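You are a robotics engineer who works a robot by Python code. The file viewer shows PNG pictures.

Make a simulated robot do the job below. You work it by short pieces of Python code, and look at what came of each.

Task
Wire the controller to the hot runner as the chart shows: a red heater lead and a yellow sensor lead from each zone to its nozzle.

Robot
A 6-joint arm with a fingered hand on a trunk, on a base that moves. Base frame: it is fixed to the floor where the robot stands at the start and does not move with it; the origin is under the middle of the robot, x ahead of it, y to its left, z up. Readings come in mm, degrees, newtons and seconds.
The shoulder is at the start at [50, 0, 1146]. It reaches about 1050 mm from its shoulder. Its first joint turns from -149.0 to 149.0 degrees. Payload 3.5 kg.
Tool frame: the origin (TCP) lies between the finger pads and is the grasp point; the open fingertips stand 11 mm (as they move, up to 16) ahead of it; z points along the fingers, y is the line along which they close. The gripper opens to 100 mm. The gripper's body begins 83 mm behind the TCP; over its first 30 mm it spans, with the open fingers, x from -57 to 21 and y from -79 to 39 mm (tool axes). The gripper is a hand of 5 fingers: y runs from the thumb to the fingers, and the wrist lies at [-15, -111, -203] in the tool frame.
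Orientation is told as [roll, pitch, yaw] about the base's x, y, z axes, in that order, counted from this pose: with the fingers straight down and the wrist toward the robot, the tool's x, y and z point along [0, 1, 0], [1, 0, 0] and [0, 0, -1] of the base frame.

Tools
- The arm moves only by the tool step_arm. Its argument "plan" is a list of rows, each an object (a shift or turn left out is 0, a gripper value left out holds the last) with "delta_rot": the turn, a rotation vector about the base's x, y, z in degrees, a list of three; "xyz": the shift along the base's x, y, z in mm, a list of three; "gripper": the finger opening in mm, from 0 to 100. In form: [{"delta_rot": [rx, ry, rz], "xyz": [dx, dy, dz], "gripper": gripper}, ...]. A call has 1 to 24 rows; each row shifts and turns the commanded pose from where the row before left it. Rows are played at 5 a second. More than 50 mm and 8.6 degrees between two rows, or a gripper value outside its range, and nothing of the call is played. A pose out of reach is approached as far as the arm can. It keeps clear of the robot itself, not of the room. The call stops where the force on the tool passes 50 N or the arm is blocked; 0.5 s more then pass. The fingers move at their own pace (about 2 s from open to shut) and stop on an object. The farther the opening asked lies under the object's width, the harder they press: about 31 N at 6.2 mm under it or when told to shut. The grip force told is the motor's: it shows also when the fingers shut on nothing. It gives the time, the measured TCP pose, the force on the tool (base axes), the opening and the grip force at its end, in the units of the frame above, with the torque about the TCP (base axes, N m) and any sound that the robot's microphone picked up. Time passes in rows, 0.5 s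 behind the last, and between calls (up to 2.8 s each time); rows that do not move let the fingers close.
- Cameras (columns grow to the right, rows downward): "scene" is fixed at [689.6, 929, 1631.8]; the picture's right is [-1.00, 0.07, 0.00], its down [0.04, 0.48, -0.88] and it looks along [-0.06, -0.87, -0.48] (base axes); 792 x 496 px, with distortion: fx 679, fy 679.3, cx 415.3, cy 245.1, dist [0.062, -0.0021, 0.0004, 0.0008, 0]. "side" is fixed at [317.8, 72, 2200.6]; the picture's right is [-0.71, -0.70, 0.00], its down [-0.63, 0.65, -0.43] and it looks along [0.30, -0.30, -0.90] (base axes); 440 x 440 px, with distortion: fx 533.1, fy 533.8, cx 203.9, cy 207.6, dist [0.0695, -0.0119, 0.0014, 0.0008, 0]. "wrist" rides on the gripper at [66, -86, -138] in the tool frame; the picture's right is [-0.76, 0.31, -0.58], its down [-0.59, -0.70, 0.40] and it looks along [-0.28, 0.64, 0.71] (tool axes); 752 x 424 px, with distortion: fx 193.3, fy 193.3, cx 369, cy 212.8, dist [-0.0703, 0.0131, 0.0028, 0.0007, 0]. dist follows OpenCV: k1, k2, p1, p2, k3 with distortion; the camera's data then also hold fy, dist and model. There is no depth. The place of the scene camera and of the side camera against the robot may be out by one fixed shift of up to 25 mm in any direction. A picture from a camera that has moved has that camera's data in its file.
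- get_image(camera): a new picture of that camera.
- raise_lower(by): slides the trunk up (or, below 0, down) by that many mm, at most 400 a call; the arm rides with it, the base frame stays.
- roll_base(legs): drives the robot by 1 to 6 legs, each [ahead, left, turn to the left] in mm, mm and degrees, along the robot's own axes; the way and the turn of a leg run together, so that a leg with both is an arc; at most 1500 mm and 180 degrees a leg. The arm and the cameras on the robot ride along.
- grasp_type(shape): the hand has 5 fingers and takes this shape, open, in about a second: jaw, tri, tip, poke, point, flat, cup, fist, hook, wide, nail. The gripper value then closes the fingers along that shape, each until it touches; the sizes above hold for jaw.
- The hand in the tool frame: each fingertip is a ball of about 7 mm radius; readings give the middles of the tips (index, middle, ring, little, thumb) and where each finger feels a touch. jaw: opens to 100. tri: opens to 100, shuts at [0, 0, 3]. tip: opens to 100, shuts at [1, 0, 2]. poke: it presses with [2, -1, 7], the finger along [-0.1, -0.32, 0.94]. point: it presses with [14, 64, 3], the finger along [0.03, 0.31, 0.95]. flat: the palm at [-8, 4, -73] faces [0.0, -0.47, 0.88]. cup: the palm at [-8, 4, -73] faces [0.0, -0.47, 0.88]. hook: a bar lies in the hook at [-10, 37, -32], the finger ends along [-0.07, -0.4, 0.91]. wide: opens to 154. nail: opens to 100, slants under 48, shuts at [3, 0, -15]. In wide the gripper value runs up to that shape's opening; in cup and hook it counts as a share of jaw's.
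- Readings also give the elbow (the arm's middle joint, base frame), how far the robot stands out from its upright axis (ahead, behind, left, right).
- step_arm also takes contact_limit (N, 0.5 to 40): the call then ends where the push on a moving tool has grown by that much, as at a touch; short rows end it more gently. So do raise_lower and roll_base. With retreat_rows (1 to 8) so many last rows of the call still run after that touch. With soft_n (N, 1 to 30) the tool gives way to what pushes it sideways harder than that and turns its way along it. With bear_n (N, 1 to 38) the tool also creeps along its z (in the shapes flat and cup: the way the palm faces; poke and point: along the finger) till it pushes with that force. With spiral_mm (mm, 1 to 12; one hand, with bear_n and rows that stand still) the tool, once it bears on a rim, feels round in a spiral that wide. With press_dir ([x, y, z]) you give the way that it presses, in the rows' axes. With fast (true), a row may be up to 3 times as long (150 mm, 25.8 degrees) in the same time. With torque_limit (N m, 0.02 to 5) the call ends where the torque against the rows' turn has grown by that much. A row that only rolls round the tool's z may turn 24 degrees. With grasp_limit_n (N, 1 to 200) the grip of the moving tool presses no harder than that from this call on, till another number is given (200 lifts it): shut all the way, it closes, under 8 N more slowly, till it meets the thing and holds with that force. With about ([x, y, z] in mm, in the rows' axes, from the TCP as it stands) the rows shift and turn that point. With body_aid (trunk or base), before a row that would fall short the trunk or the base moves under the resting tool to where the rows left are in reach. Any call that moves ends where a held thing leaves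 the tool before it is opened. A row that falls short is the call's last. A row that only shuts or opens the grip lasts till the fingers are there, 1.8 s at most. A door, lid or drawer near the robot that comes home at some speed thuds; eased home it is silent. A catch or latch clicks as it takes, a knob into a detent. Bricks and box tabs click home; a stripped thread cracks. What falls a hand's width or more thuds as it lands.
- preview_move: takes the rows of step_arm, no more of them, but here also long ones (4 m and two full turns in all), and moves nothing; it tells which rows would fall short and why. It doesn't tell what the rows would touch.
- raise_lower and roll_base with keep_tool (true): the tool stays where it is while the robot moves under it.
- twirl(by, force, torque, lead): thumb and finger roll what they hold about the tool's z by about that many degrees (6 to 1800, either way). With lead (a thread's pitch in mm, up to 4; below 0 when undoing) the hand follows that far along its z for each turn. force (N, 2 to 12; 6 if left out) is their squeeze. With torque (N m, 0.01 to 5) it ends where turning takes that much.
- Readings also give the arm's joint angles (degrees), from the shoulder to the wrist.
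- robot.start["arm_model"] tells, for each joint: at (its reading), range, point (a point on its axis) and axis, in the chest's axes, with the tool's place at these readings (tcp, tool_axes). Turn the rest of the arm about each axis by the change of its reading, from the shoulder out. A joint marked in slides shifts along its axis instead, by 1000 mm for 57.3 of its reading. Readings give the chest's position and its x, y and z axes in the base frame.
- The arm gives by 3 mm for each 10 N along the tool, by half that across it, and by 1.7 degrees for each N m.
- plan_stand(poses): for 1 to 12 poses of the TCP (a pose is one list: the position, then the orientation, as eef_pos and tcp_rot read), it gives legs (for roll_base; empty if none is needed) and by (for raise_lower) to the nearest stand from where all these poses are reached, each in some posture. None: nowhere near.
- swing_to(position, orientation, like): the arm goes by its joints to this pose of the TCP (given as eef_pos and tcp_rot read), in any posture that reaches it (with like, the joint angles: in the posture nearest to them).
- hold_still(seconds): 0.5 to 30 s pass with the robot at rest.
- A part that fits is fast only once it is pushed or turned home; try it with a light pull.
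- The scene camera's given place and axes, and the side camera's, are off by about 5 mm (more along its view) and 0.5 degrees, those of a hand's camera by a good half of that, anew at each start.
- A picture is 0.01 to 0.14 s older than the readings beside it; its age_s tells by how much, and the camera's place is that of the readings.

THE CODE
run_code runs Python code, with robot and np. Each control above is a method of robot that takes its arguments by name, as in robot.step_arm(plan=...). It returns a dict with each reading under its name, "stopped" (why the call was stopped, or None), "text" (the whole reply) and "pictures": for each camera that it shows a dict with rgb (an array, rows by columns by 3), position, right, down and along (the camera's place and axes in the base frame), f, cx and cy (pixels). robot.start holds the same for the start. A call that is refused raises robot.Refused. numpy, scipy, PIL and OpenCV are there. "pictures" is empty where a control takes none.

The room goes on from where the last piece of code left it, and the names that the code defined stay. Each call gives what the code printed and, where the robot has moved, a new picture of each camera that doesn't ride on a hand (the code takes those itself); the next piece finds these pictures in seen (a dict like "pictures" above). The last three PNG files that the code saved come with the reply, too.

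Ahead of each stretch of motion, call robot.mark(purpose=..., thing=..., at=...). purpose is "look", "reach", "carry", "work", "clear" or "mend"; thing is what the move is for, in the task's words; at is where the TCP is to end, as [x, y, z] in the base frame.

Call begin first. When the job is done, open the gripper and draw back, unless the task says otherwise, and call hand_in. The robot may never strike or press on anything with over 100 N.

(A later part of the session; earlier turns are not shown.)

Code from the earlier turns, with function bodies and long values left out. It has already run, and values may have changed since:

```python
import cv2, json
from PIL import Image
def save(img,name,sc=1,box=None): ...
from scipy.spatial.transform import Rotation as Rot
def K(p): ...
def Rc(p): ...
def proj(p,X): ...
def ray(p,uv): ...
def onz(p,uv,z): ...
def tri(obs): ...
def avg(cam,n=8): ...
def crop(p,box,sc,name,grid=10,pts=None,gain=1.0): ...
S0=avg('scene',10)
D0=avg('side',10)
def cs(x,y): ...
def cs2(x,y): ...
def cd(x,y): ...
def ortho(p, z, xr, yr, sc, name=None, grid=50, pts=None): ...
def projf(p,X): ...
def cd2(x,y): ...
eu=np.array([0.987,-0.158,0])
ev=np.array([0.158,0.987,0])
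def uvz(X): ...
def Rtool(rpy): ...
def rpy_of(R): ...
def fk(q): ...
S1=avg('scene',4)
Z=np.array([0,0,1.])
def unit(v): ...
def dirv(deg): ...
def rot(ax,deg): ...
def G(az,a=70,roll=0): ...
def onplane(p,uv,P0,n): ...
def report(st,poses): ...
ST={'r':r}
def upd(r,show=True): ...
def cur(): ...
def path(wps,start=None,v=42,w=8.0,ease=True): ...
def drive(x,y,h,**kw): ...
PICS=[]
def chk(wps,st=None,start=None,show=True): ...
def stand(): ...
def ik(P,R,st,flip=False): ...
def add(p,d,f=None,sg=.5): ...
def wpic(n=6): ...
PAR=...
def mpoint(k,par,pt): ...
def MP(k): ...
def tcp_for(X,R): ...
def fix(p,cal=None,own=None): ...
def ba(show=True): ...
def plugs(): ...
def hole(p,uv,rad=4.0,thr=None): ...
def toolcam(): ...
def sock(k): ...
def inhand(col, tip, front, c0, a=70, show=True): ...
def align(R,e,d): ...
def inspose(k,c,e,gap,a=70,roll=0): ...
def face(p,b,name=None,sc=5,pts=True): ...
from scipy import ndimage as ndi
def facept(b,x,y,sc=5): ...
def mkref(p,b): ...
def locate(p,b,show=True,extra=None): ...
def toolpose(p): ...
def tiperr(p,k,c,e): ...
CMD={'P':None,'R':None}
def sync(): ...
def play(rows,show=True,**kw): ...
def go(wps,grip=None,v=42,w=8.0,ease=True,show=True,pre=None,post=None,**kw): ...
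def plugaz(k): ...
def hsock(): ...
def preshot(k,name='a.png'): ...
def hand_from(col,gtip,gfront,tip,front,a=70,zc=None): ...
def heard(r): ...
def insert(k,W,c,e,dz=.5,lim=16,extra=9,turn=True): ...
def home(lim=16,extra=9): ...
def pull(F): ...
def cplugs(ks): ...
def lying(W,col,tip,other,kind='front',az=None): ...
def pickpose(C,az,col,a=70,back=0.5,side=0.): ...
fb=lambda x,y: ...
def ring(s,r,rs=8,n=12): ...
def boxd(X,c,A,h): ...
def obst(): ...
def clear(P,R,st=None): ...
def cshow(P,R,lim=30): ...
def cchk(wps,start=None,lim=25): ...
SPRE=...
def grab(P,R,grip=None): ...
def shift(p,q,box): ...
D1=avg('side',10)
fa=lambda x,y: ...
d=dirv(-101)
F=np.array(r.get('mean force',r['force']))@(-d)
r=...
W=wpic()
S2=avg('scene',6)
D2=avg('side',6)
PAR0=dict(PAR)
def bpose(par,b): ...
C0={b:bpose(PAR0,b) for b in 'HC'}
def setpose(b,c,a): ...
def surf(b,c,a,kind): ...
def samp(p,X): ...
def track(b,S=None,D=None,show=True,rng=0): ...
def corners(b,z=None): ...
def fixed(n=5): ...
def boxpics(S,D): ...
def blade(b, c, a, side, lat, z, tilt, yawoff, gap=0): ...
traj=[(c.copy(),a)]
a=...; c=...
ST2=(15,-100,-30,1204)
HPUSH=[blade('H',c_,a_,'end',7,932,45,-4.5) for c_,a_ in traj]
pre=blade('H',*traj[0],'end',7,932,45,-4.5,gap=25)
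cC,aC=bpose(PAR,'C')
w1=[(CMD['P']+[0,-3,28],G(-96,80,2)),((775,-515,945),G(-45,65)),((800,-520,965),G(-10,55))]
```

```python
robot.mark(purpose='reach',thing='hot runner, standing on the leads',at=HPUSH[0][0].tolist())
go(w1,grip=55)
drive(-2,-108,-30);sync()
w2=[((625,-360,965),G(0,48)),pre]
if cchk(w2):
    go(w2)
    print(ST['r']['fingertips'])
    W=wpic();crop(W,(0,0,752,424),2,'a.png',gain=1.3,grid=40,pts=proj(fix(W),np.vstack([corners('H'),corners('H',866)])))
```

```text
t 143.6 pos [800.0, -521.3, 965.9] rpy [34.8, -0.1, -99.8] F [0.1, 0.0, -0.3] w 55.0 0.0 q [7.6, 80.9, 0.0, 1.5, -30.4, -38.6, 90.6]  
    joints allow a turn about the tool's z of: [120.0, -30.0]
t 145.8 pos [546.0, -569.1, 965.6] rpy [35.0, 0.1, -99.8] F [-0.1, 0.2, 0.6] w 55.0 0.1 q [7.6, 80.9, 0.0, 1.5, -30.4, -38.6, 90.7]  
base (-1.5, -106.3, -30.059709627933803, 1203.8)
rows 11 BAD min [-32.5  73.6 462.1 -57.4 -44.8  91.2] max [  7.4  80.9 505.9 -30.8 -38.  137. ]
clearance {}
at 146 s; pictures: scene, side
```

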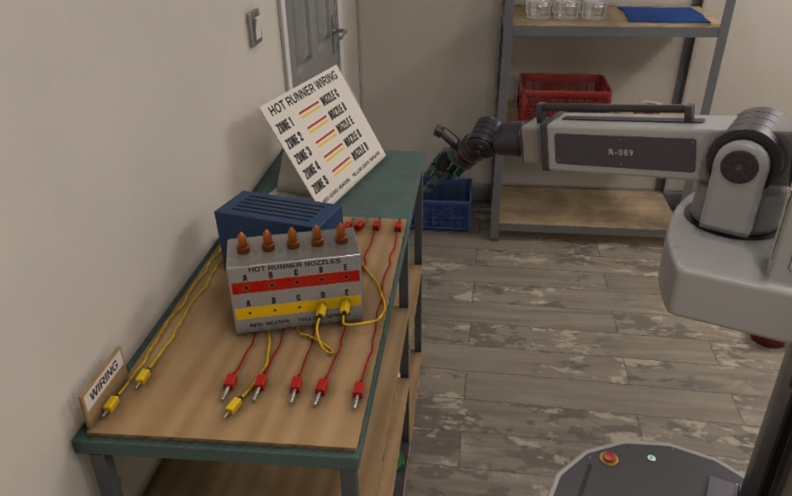

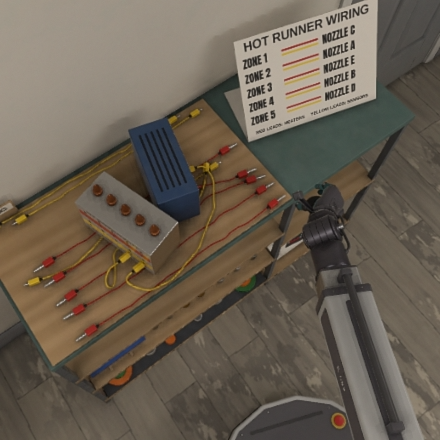

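```python
w2=[((610,-460,965),G(-5,52)),((655,-340,960),G(0,49)),pre]
if cchk(w2):
    go(w2)
    print(ST['r']['fingertips'])
    W=wpic();crop(W,(0,0,752,424),2,'a.png',gain=1.3,grid=40,pts=proj(fix(W),np.vstack([corners('H'),corners('H',866)])))
```

```text
rows 11 ok min [-32.5  73.6 487.9 -57.4 -44.8  91.2] max [  7.4  80.9 505.9 -30.8 -38.7 137. ]
clearance {}
t 149.1 pos [673.9, -214.9, 931.6] rpy [44.9, 0.1, -86.5] F [0.6, -0.1, 0.0] w 55.0 0.1 q [-32.2, 73.7, 0.0, 0.7, -56.8, -44.4, 136.5]  
    joints allow a turn about the tool's z of: [90.0, -10.0]
[[8.0, 33.9, 3.6], [-9.1, 34.2, 3.8], [-23.5, -17.8, -41.4], [-31.9, -15.9, -48.8], [0.2, -34.4, 3.0]]
at 149 s; pictures: scene, side, a.png
```

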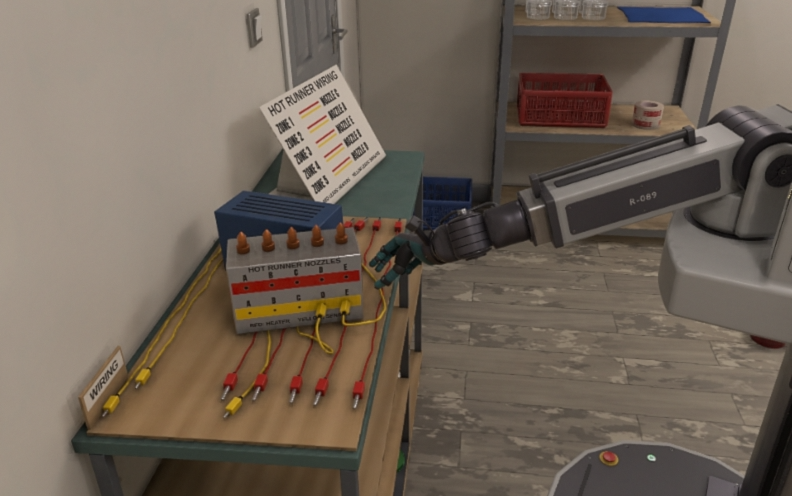

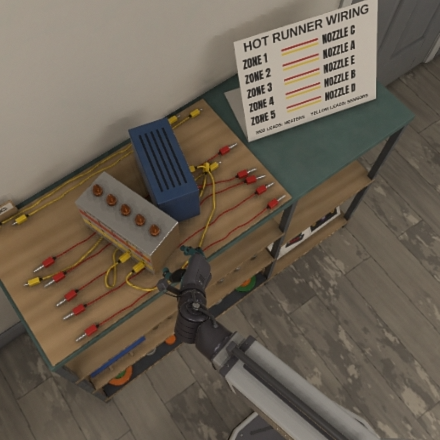

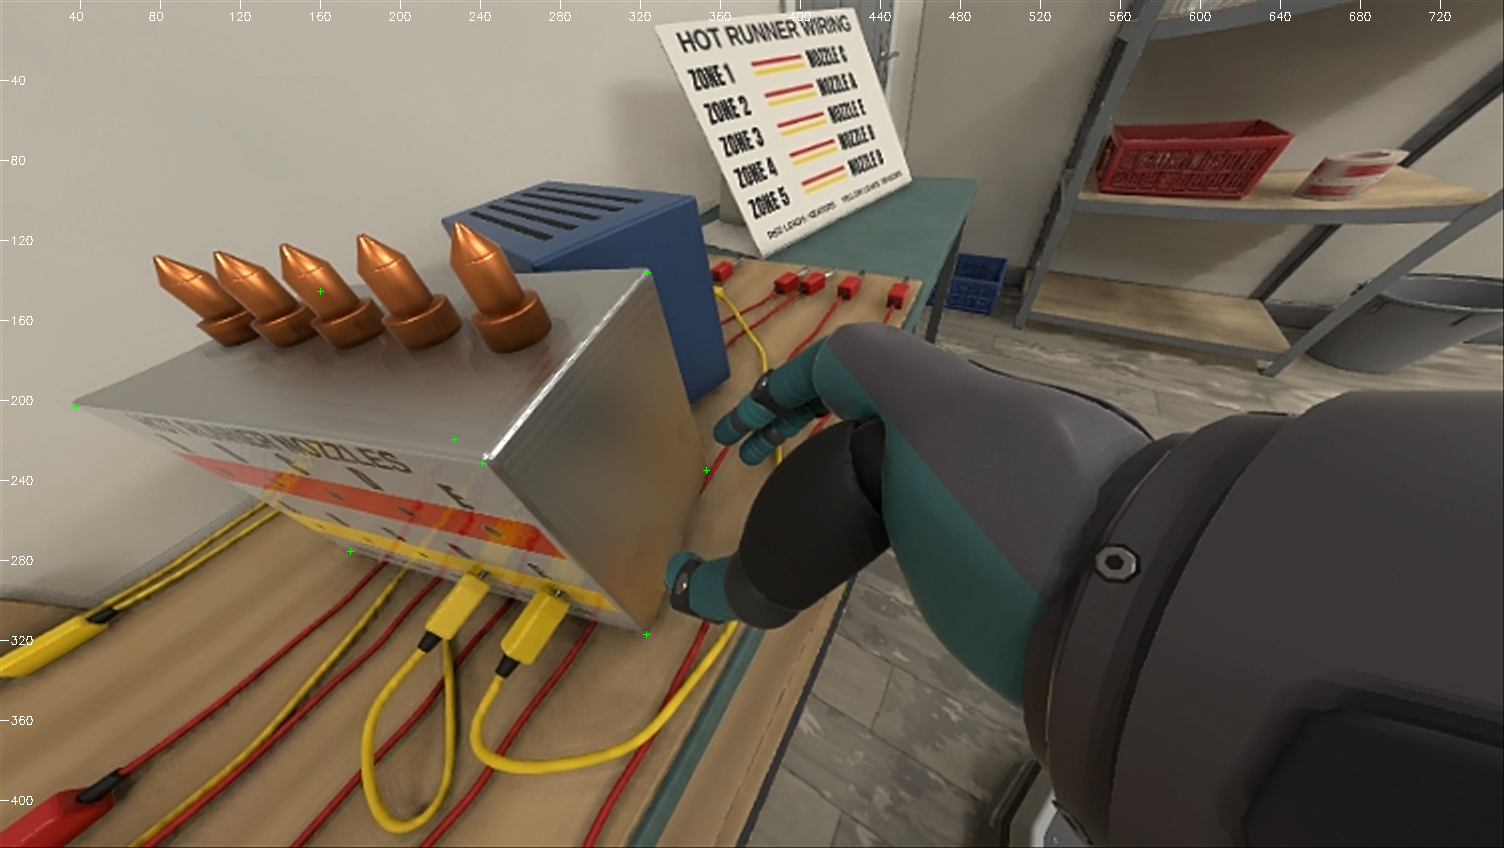

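```python
S,D=fixed();W=wpic()
crop(S,(0,100,792,496),2,'a.png',grid=50,gain=1.2)
crop(D,(0,0,440,440),3,'b.png',grid=50,gain=1.2)
crop(W,(0,0,752,424),2,'c.png',grid=50,gain=1.2)
```

```text
at 149 s; pictures: a.png, b.png, c.png
```

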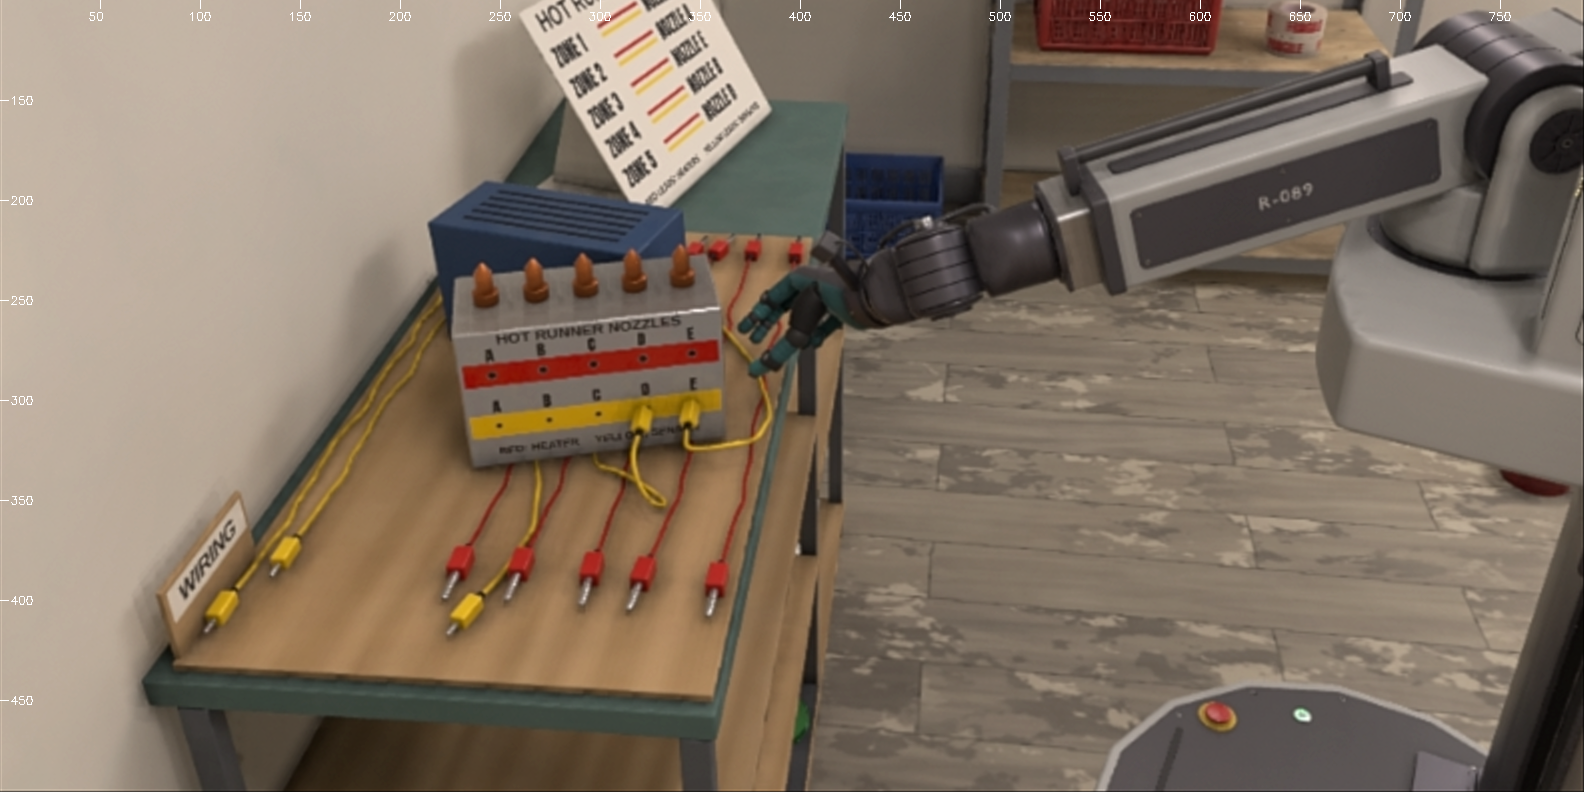

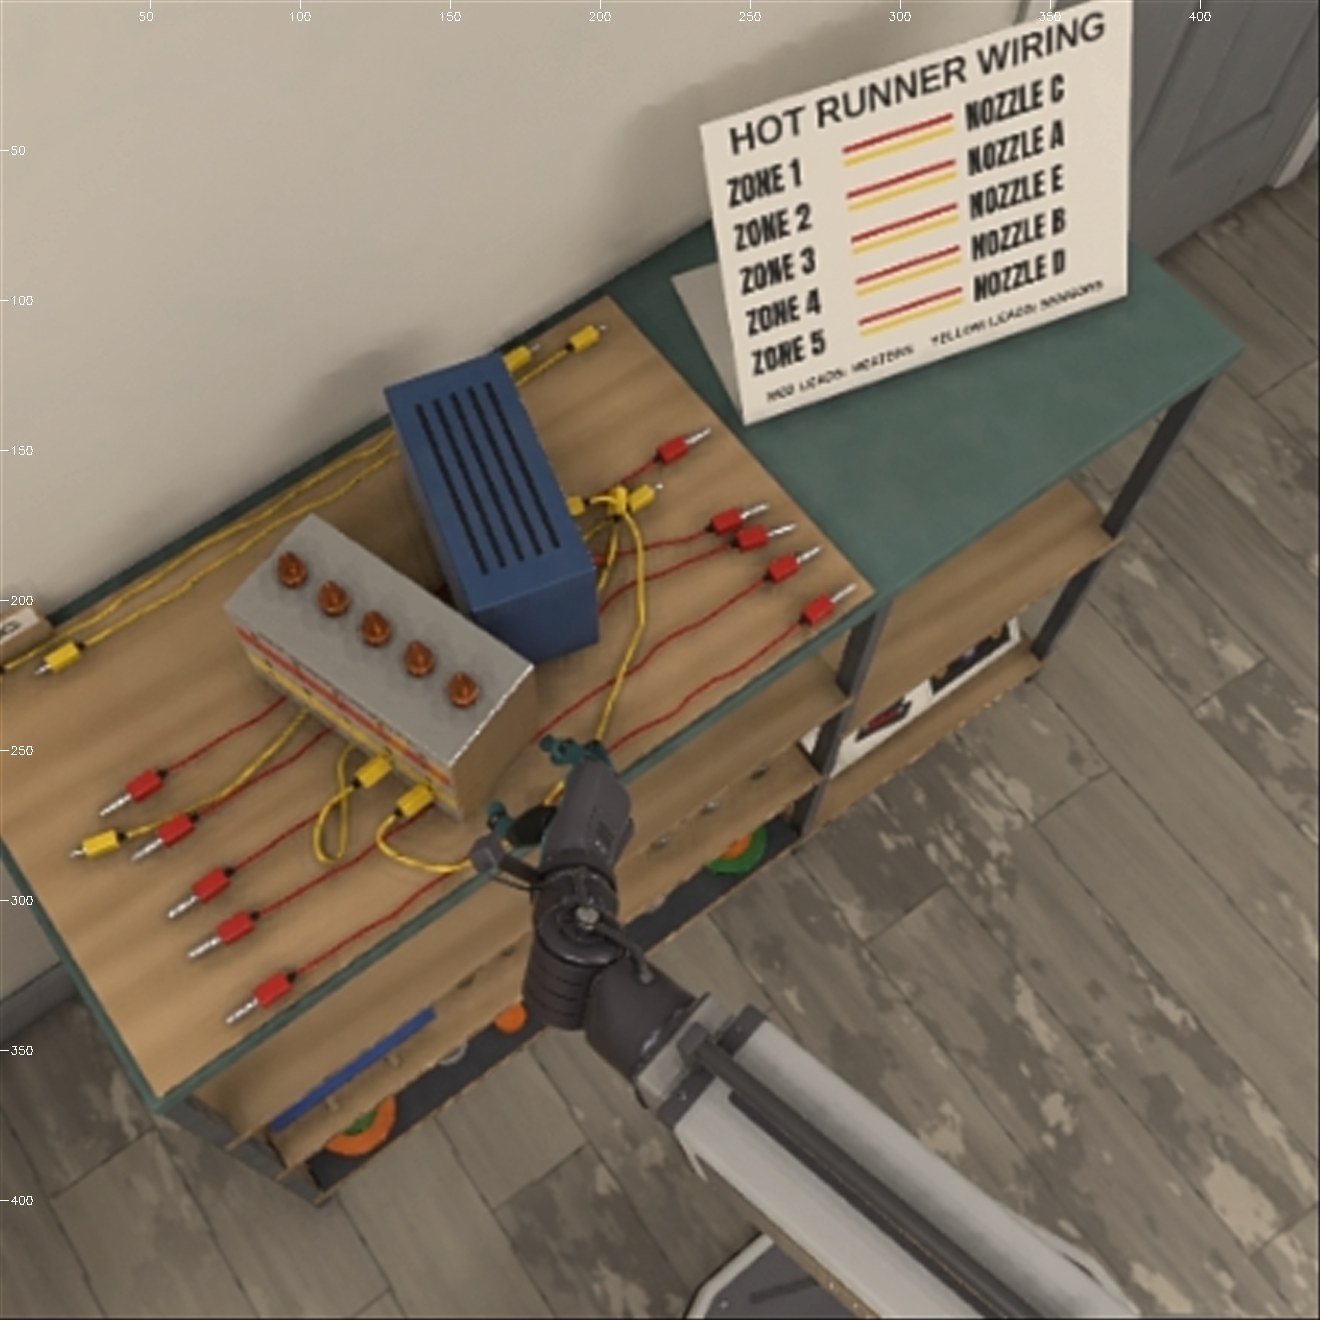

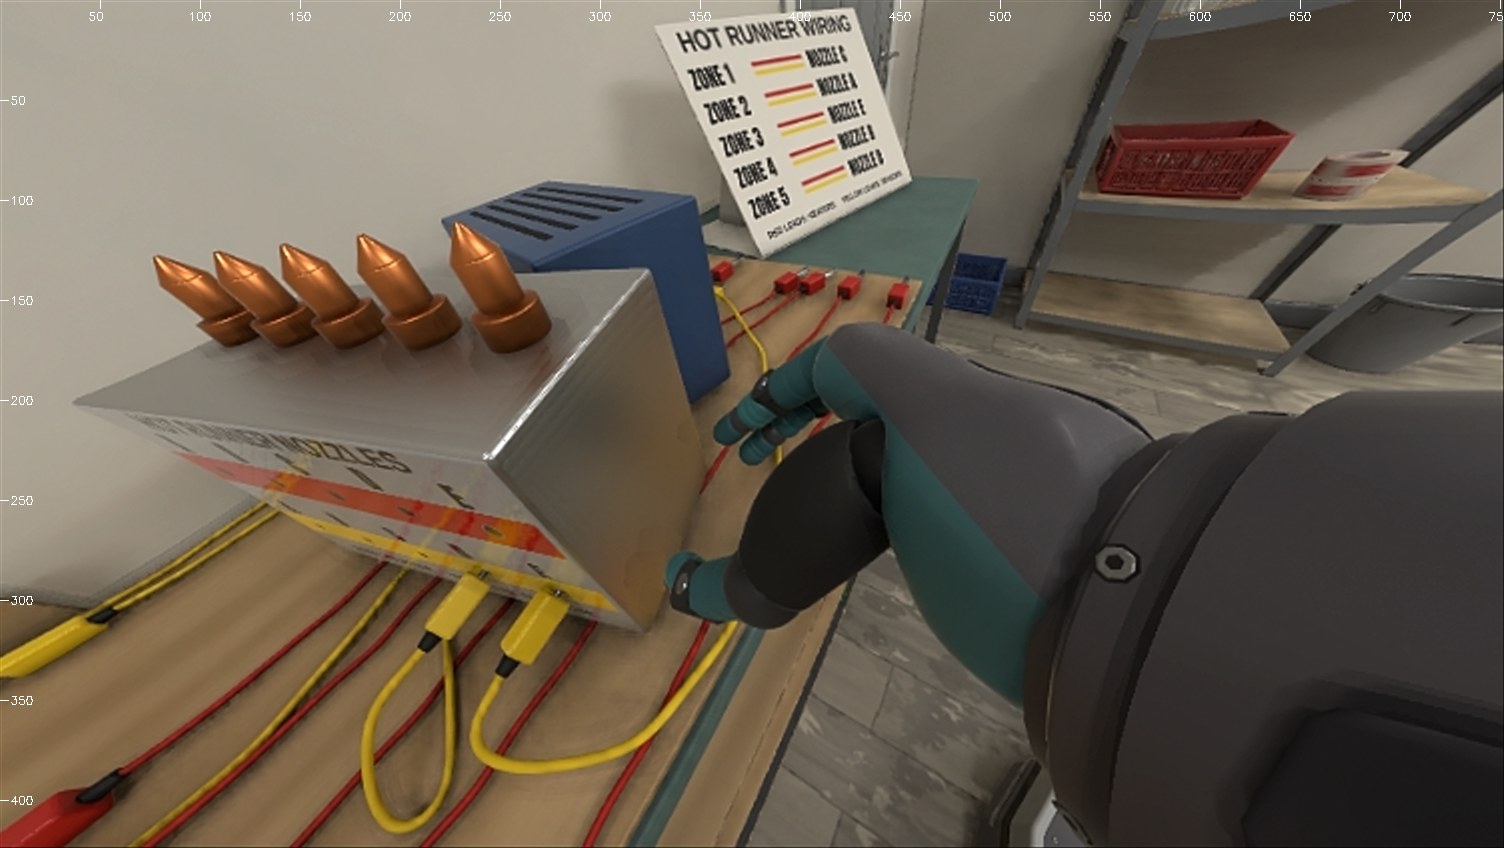

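```python
W=wpic(10);locate(W,'H')
pts=[]
for k in ('H_Y3','H_Y4'):
    X,n=sock(k);t=np.cross(Z,n)
    for d in (0,28):
        for i,j in((1,1),(-1,1),(-1,-1),(1,-1)): pts.append(X+n*d+t*7.3*i+Z*7.3*j)
    pts.append(X)
o1=crop(W,(195,265,305,350),12,'a.png',gain=1.3)
o2=crop(W,(195,265,305,350),12,'b.png',gain=1.3,pts=proj(fix(W),np.array(pts)))
print(len(PICS));print([(i,np.round(p['P']).tolist()) for i,p in enumerate(PICS)])
```

```text
own [-0.45, -0.27, -1.39, 0.03, 0.09, 0.09] corr 0.83
39
[(0, [817.0, 336.0, 1141.0]), (1, [761.0, 112.0, 986.0]), (2, [748.0, 96.0, 910.0]), (3, [749.0, 94.0, 872.0]), (4, [749.0, 94.0, 872.0]), (5, [784.0, 10.0, 932.0]), (6, [748.0, -100.0, 912.0]), (7, [750.0, -114.0, 914.0]), (8, [752.0, -124.0, 914.0]), (9, [856.0, 79.0, 908.0]), (10, [857.0, 81.0, 871.0]), (11, [794.0, -95.0, 914.0]), (12, [667.0, -508.0, 975.0]), (13, [661.0, -484.0, 907.0]), (14, [660.0, -484.0, 873.0]), (15, [751.0, -491.0, 918.0]), (16, [825.0, -452.0, 914.0]), (17, [831.0, -441.0, 916.0]), (18, [834.0, -433.0, 915.0]), (19, [837.0, -425.0, 915.0]), (20, [774.0, -489.0, 908.0]), (21, [770.0, -489.0, 876.0]), (22, [767.0, -502.0, 884.0]), (23, [770.0, -489.0, 901.0]), (24, [759.0, -486.0, 872.0]), (25, [756.0, -492.0, 876.0]), (26, [748.0, -493.0, 912.0]), (27, [743.0, -486.0, 875.0]), (28, [744.0, -482.0, 881.0]), (29, [739.0, -496.0, 880.0]), (30, [736.0, -500.0, 882.0]), (31, [764.0, -487.0, 900.0]), (32, [765.0, -487.0, 872.0]), (33, [766.0, -487.0, 876.0]), (34, [762.0, -505.0, 876.0]), (35, [760.0, -510.0, 876.0]), (36, [674.0, -215.0, 932.0]), (37, [674.0, -215.0, 932.0]), (38, [674.0, -215.0, 932.0])]
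at 149 s; pictures: a.png, b.png
```

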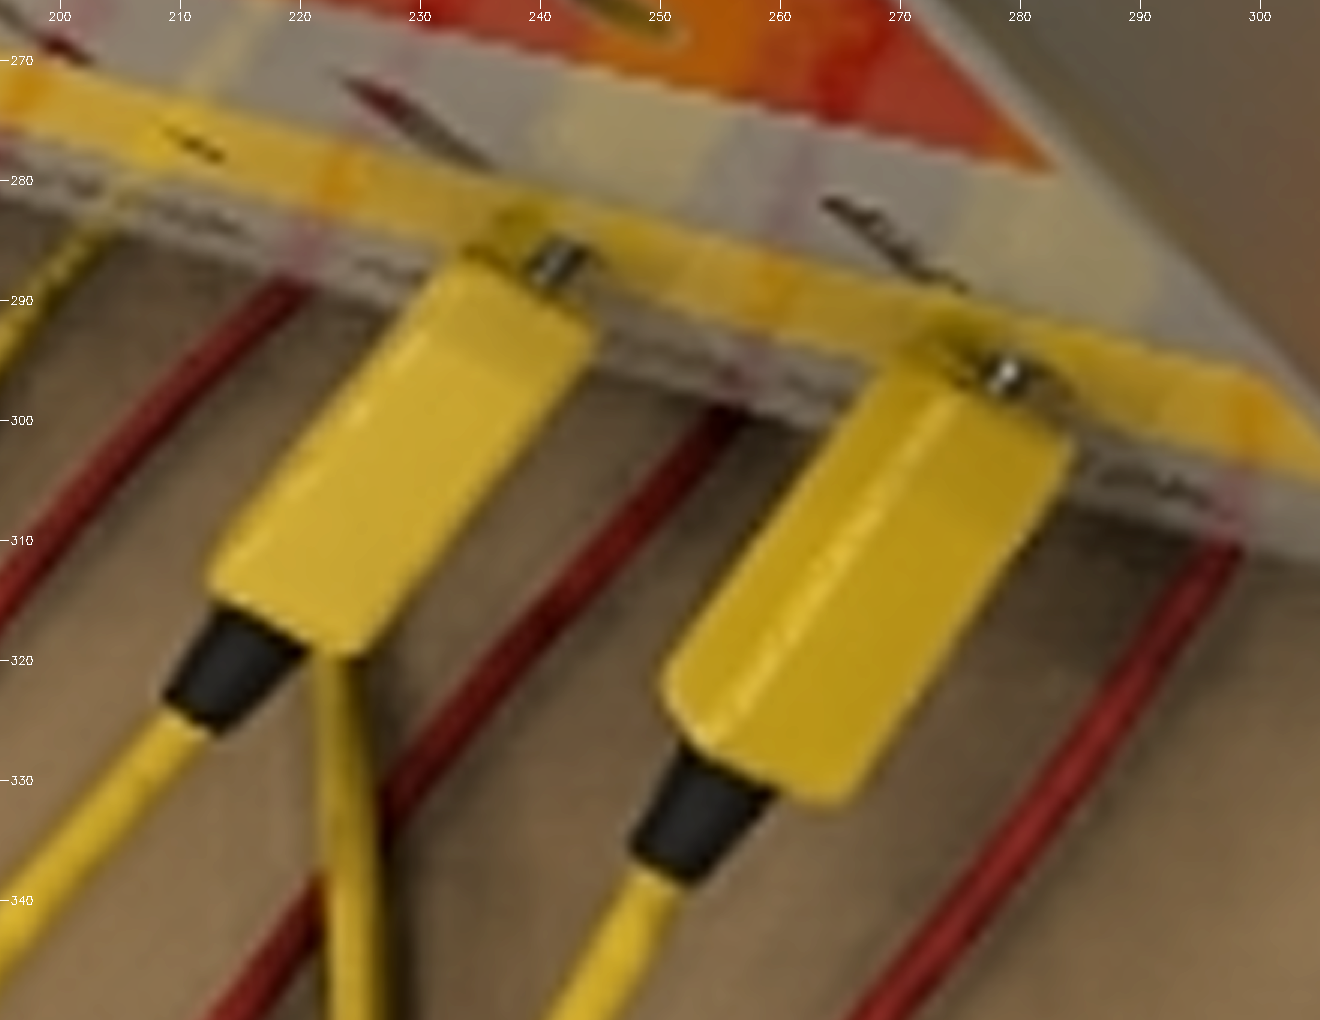

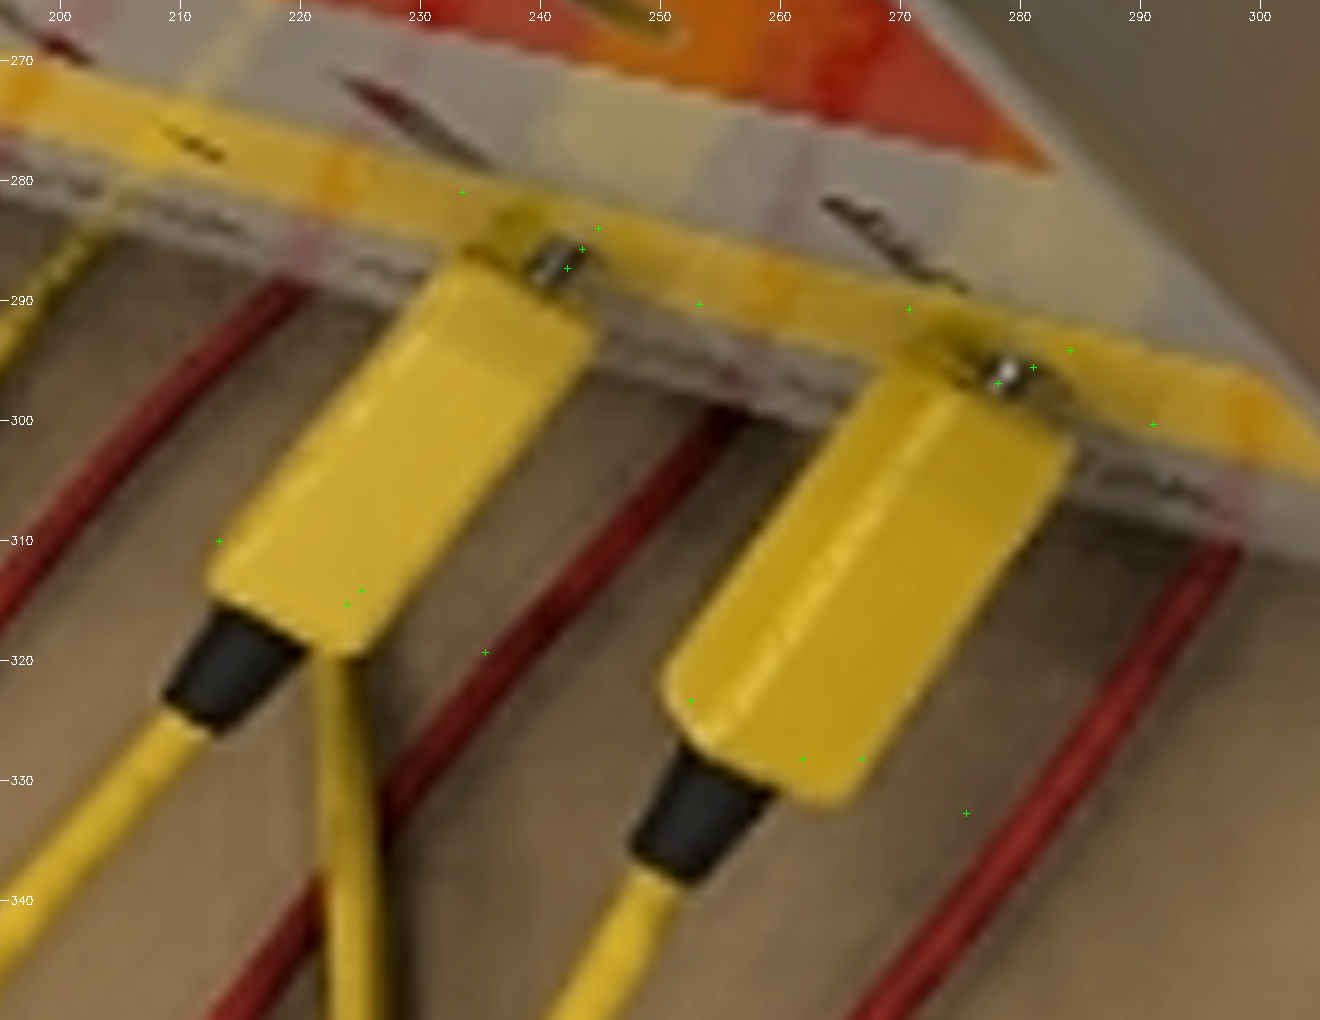

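```python
ims=[]
def plugcrop(p,X,n,half=32,sc=9):
    q=fix(p);uv=proj(q,np.array([X+n*12]))[0];x0,y0=int(uv[0]-half),int(uv[1]-half)
    return crop(p,(x0,y0,x0+2*half,y0+2*half),sc,None,gain=1.5,pts=proj(q,np.array([X,X+n*14,X+n*28])))
n0=dirv(C0['H'][1]);t0=np.cross(Z,n0);XE=C0['H'][0]*[1,1,0]+n0*54.25+t0*2*45.3+Z*907.7
print(XE,MP('H_Y4'))
ims.append(plugcrop(PICS[11],XE,n0))
X,n=sock('C_Y2')
for i in (20,26,31,35): ims.append(plugcrop(PICS[i],X,n))
ims.append(plugcrop(PICS[9],XE,n0))
Image.fromarray(np.vstack([np.hstack(ims[:3]),np.hstack(ims[3:])])).save('a.png')
```

```text
[ 744.3 -136.2  907.7] [ 733.6 -159.8  907.6]
at 149 s; pictures: a.png
```

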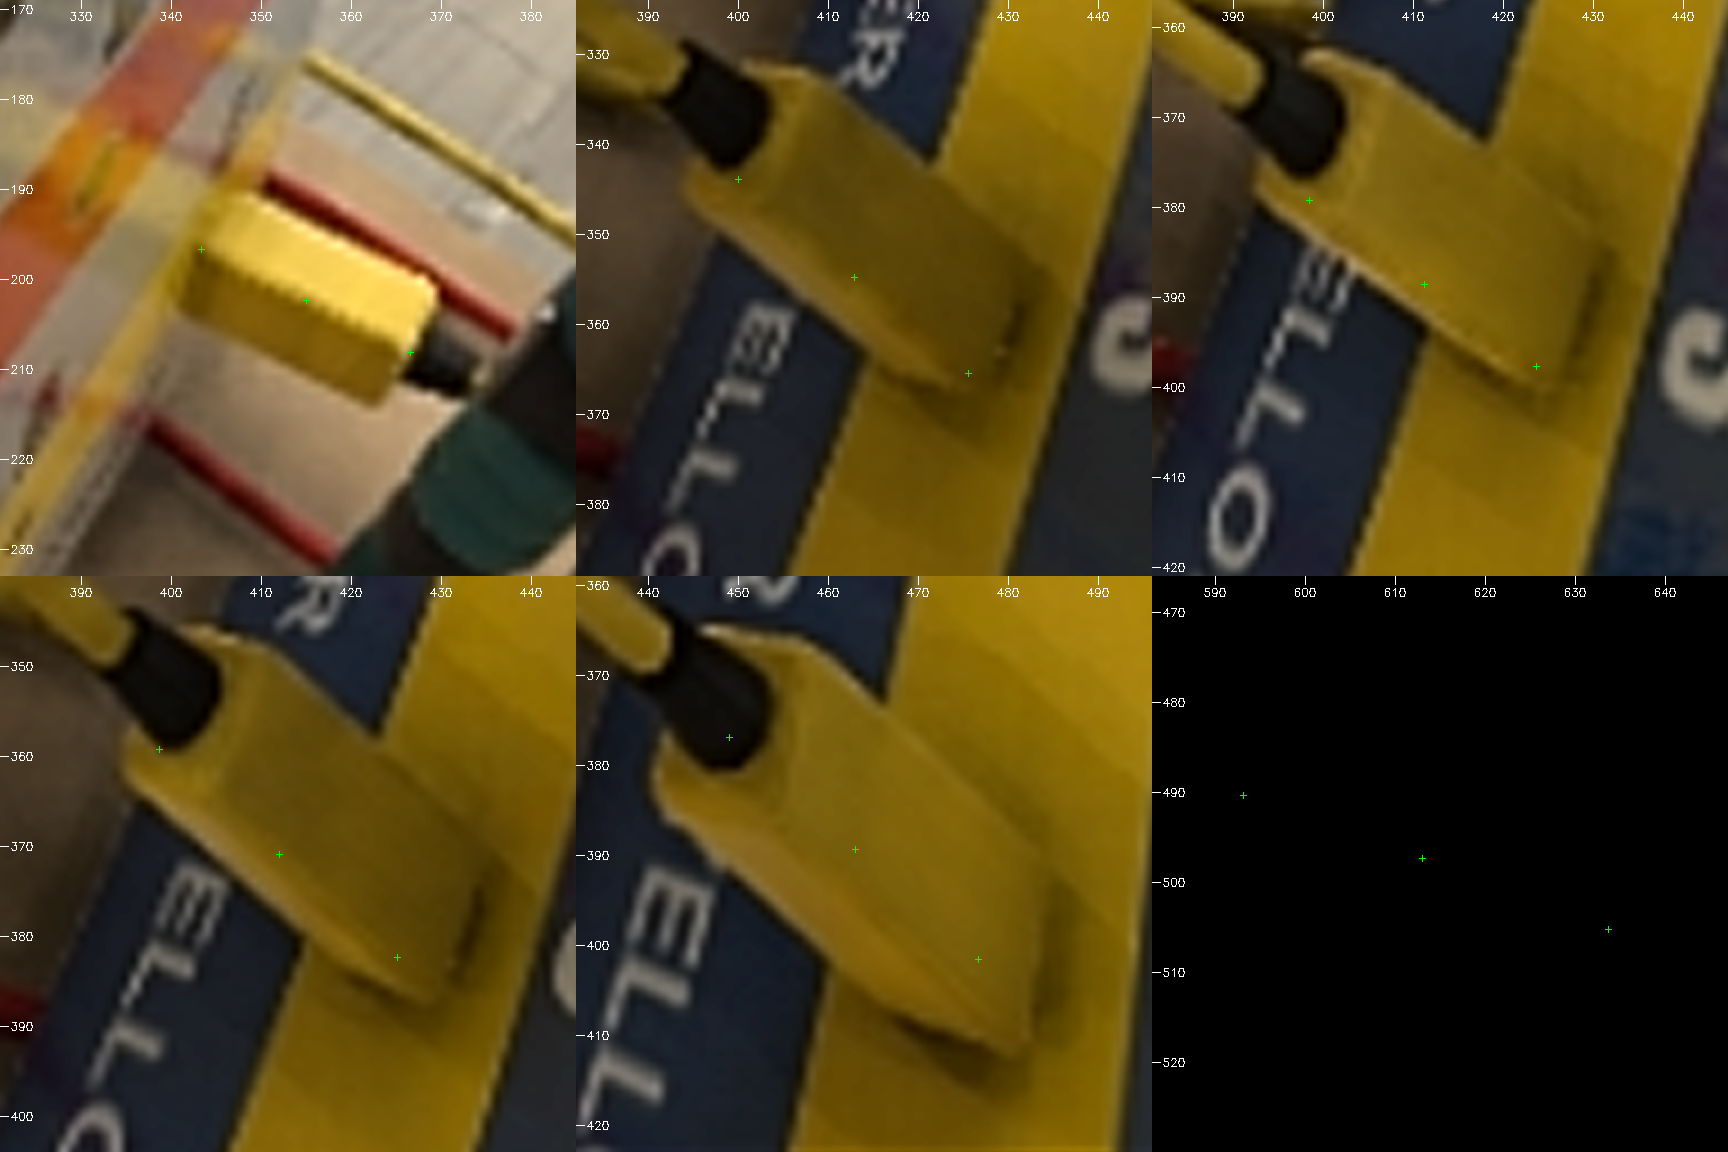

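```python
Wa=wpic(10)
r=upd(robot.hold_still(seconds=6))
Wb=wpic(10)
print('D',shift(Wa,Wb,(205,283,250,330)),'E',shift(Wa,Wb,(247,295,290,342)),'box',shift(Wa,Wb,(120,200,280,270)))
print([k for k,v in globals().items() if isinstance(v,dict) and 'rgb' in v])
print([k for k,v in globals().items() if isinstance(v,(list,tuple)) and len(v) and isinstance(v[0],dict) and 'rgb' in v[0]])
print(r['text'])
```

```text
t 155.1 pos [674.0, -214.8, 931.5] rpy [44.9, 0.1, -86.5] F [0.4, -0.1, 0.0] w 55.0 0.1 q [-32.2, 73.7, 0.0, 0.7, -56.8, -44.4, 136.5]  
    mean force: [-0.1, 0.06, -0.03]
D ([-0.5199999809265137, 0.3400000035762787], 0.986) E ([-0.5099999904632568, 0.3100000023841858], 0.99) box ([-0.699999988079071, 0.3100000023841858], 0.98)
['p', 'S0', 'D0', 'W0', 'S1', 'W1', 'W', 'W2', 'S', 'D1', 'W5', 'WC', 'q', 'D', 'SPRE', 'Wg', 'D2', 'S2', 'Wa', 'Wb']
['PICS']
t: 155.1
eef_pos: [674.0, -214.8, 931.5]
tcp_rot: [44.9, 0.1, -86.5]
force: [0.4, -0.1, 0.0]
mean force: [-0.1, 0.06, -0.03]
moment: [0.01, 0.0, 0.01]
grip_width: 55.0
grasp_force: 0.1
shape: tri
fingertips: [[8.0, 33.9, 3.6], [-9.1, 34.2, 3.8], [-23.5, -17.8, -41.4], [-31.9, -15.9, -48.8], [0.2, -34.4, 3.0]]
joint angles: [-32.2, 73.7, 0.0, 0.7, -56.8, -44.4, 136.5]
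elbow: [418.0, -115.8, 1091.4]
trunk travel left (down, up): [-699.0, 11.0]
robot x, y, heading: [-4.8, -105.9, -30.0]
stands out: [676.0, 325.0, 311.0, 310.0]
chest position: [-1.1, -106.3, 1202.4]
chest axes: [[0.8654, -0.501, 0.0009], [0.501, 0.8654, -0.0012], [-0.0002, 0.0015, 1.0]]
at 155 s; pictures: scene, side
```

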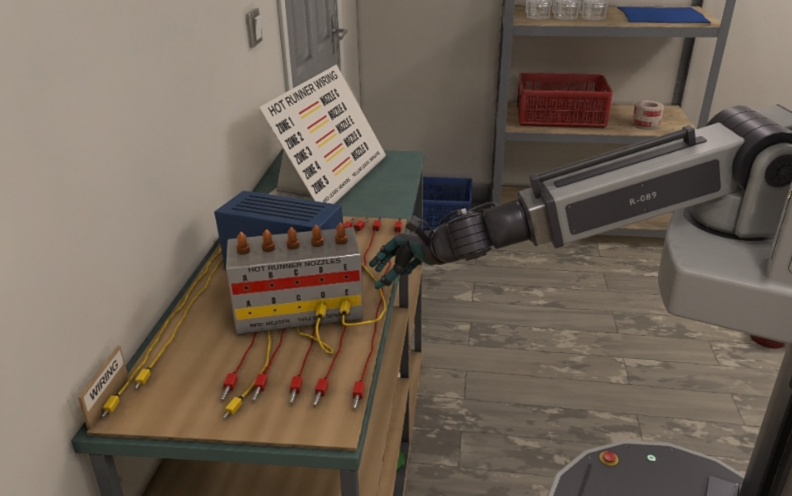

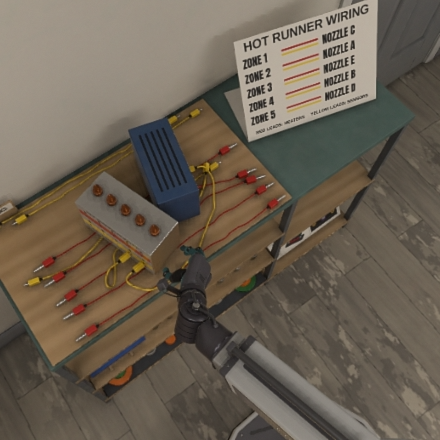

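```python
S,D=fixed(10)
ims=[crop(p,(100,220,170,290),8,None,gain=1.3) for p in (D1,D2,D)]
ims2=[crop(p,(300,285,370,355),8,None,gain=1.3) for p in (S1,S2,S)]
Image.fromarray(np.vstack([np.hstack(ims),np.hstack(ims2)])).save('a.png')
crop(SPRE,(200,230,400,380),5,'b.png',gain=1.3);print(SPRE.keys())
```

```text
dict_keys(['position', 'right', 'down', 'along', 'f', 'cx', 'cy', 'fy', 'dist', 'model', 'age_s', 'rgb', 'cam'])
at 155 s; pictures: a.png, b.png
```

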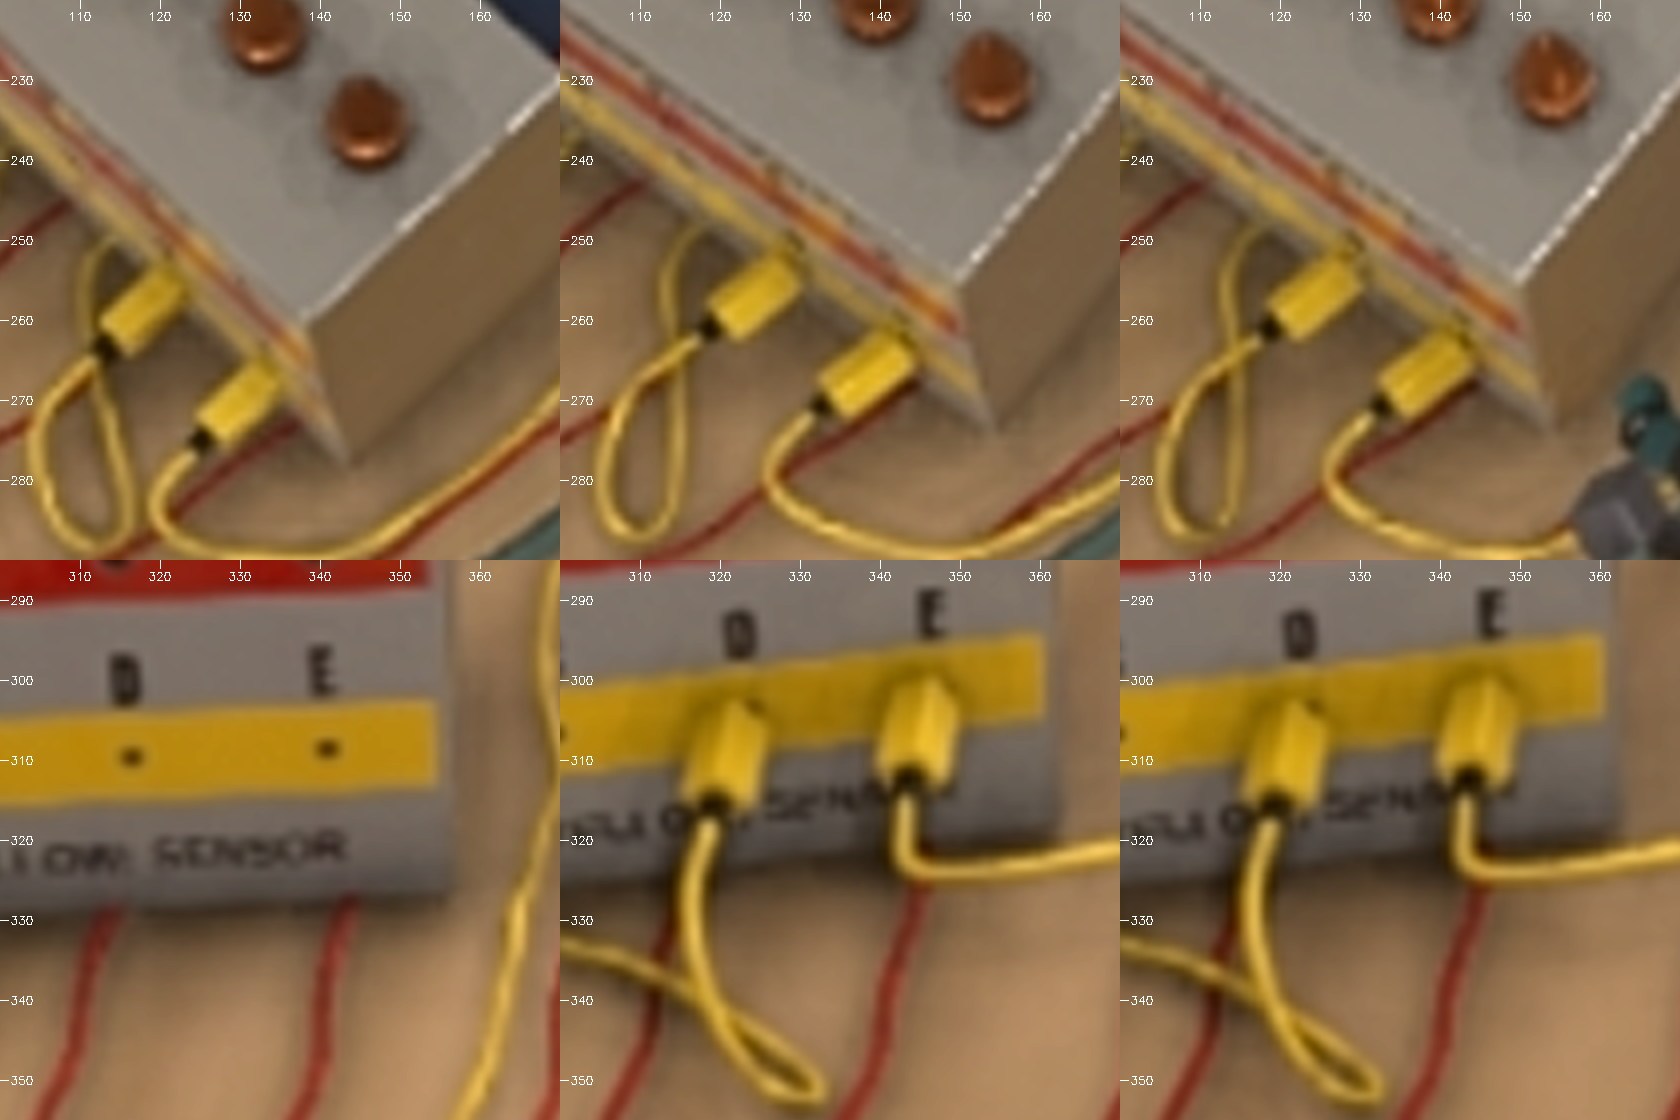

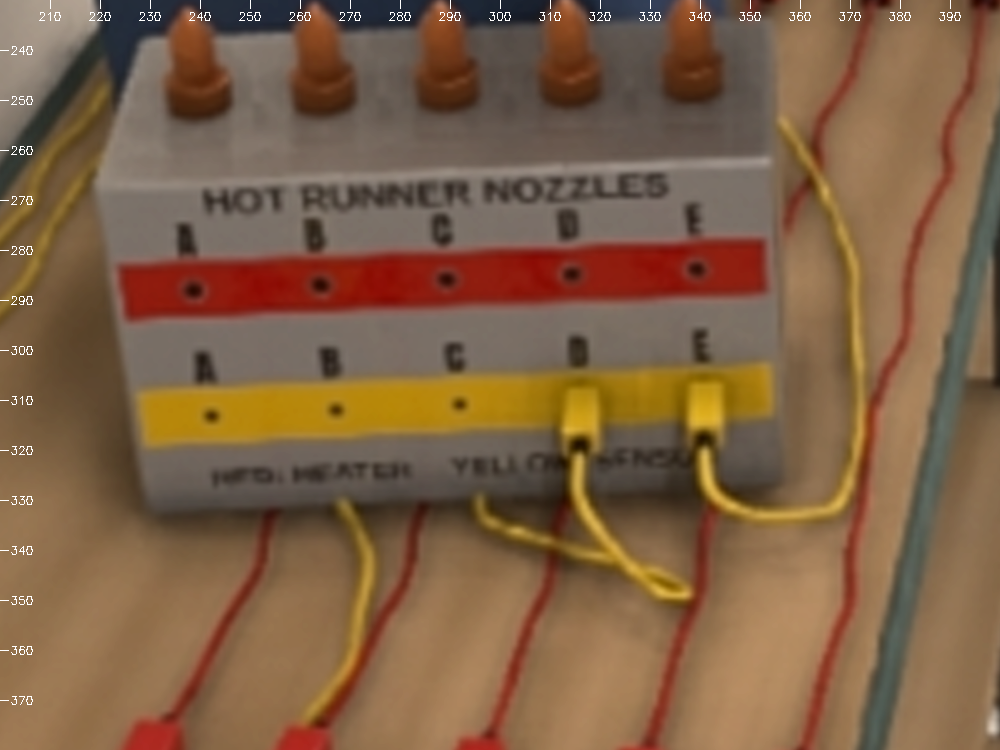

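```python
robot.mark(purpose='work',thing='hot runner, slid off the leads it stands on',at=HPUSH[-1][0].tolist())
rows,_,_=path([HPUSH[0]],(CMD['P'],CMD['R']),v=9,ease=False)
prev=HPUSH[0]
for P,R in HPUSH[1:10]:
    rows.append({'xyz':(P-prev[0]).tolist(),'delta_rot':np.degrees(Rot.from_matrix(R@prev[1].T).as_rotvec()).tolist()});prev=(P,R)
r=play(rows,contact_limit=36)
S,D=fixed();track('H',S,D,rng=24);track('C',S,D)
W=wpic();print(traj[9],r['moment'])
crop(W,(0,0,752,424),2,'a.png',grid=50,gain=1.2);boxpics(S,D)
```

```text
t 158.3 pos [702.9, -202.3, 936.0] rpy [44.0, 0.6, -93.2] F [-14.6, -4.7, 0.2] w 51.8 2.3 q [-35.4, 75.9, 0.0, 3.2, -56.0, -54.1, 139.9] STOP: stopped in row 11: the force on the tool changed by as much as was asked; the commanded pose now lies on the row's line, as far along as the tool got
    touch: [[11.3, 42.5, 9.1], -, -, -, [-8.4, -27.2, 8.8]] | joints allow a turn about the tool's z of: [70.0, -70.0] | stopped in row 11: the force on the tool changed by as much as was asked; the commanded pose now lies on the row's line, as far along as the tool got
H centre [ 830.8 -201.1] az 97.8 | moved 12.3 mm (u -2.7, v -12.0), turned 7.3 res 0.010
C centre [ 874.1 -368.1] az -114.2 | moved 3.7 mm (u 3.7, v -0.2), turned 0.4 res 0.007
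(array([ 857.5, -203.4,    0. ]), np.float64(88.64903254044592)) [0.05, 0.1, 0.1]
at 158 s; pictures: scene, side, a.png, b.png, c.png
```

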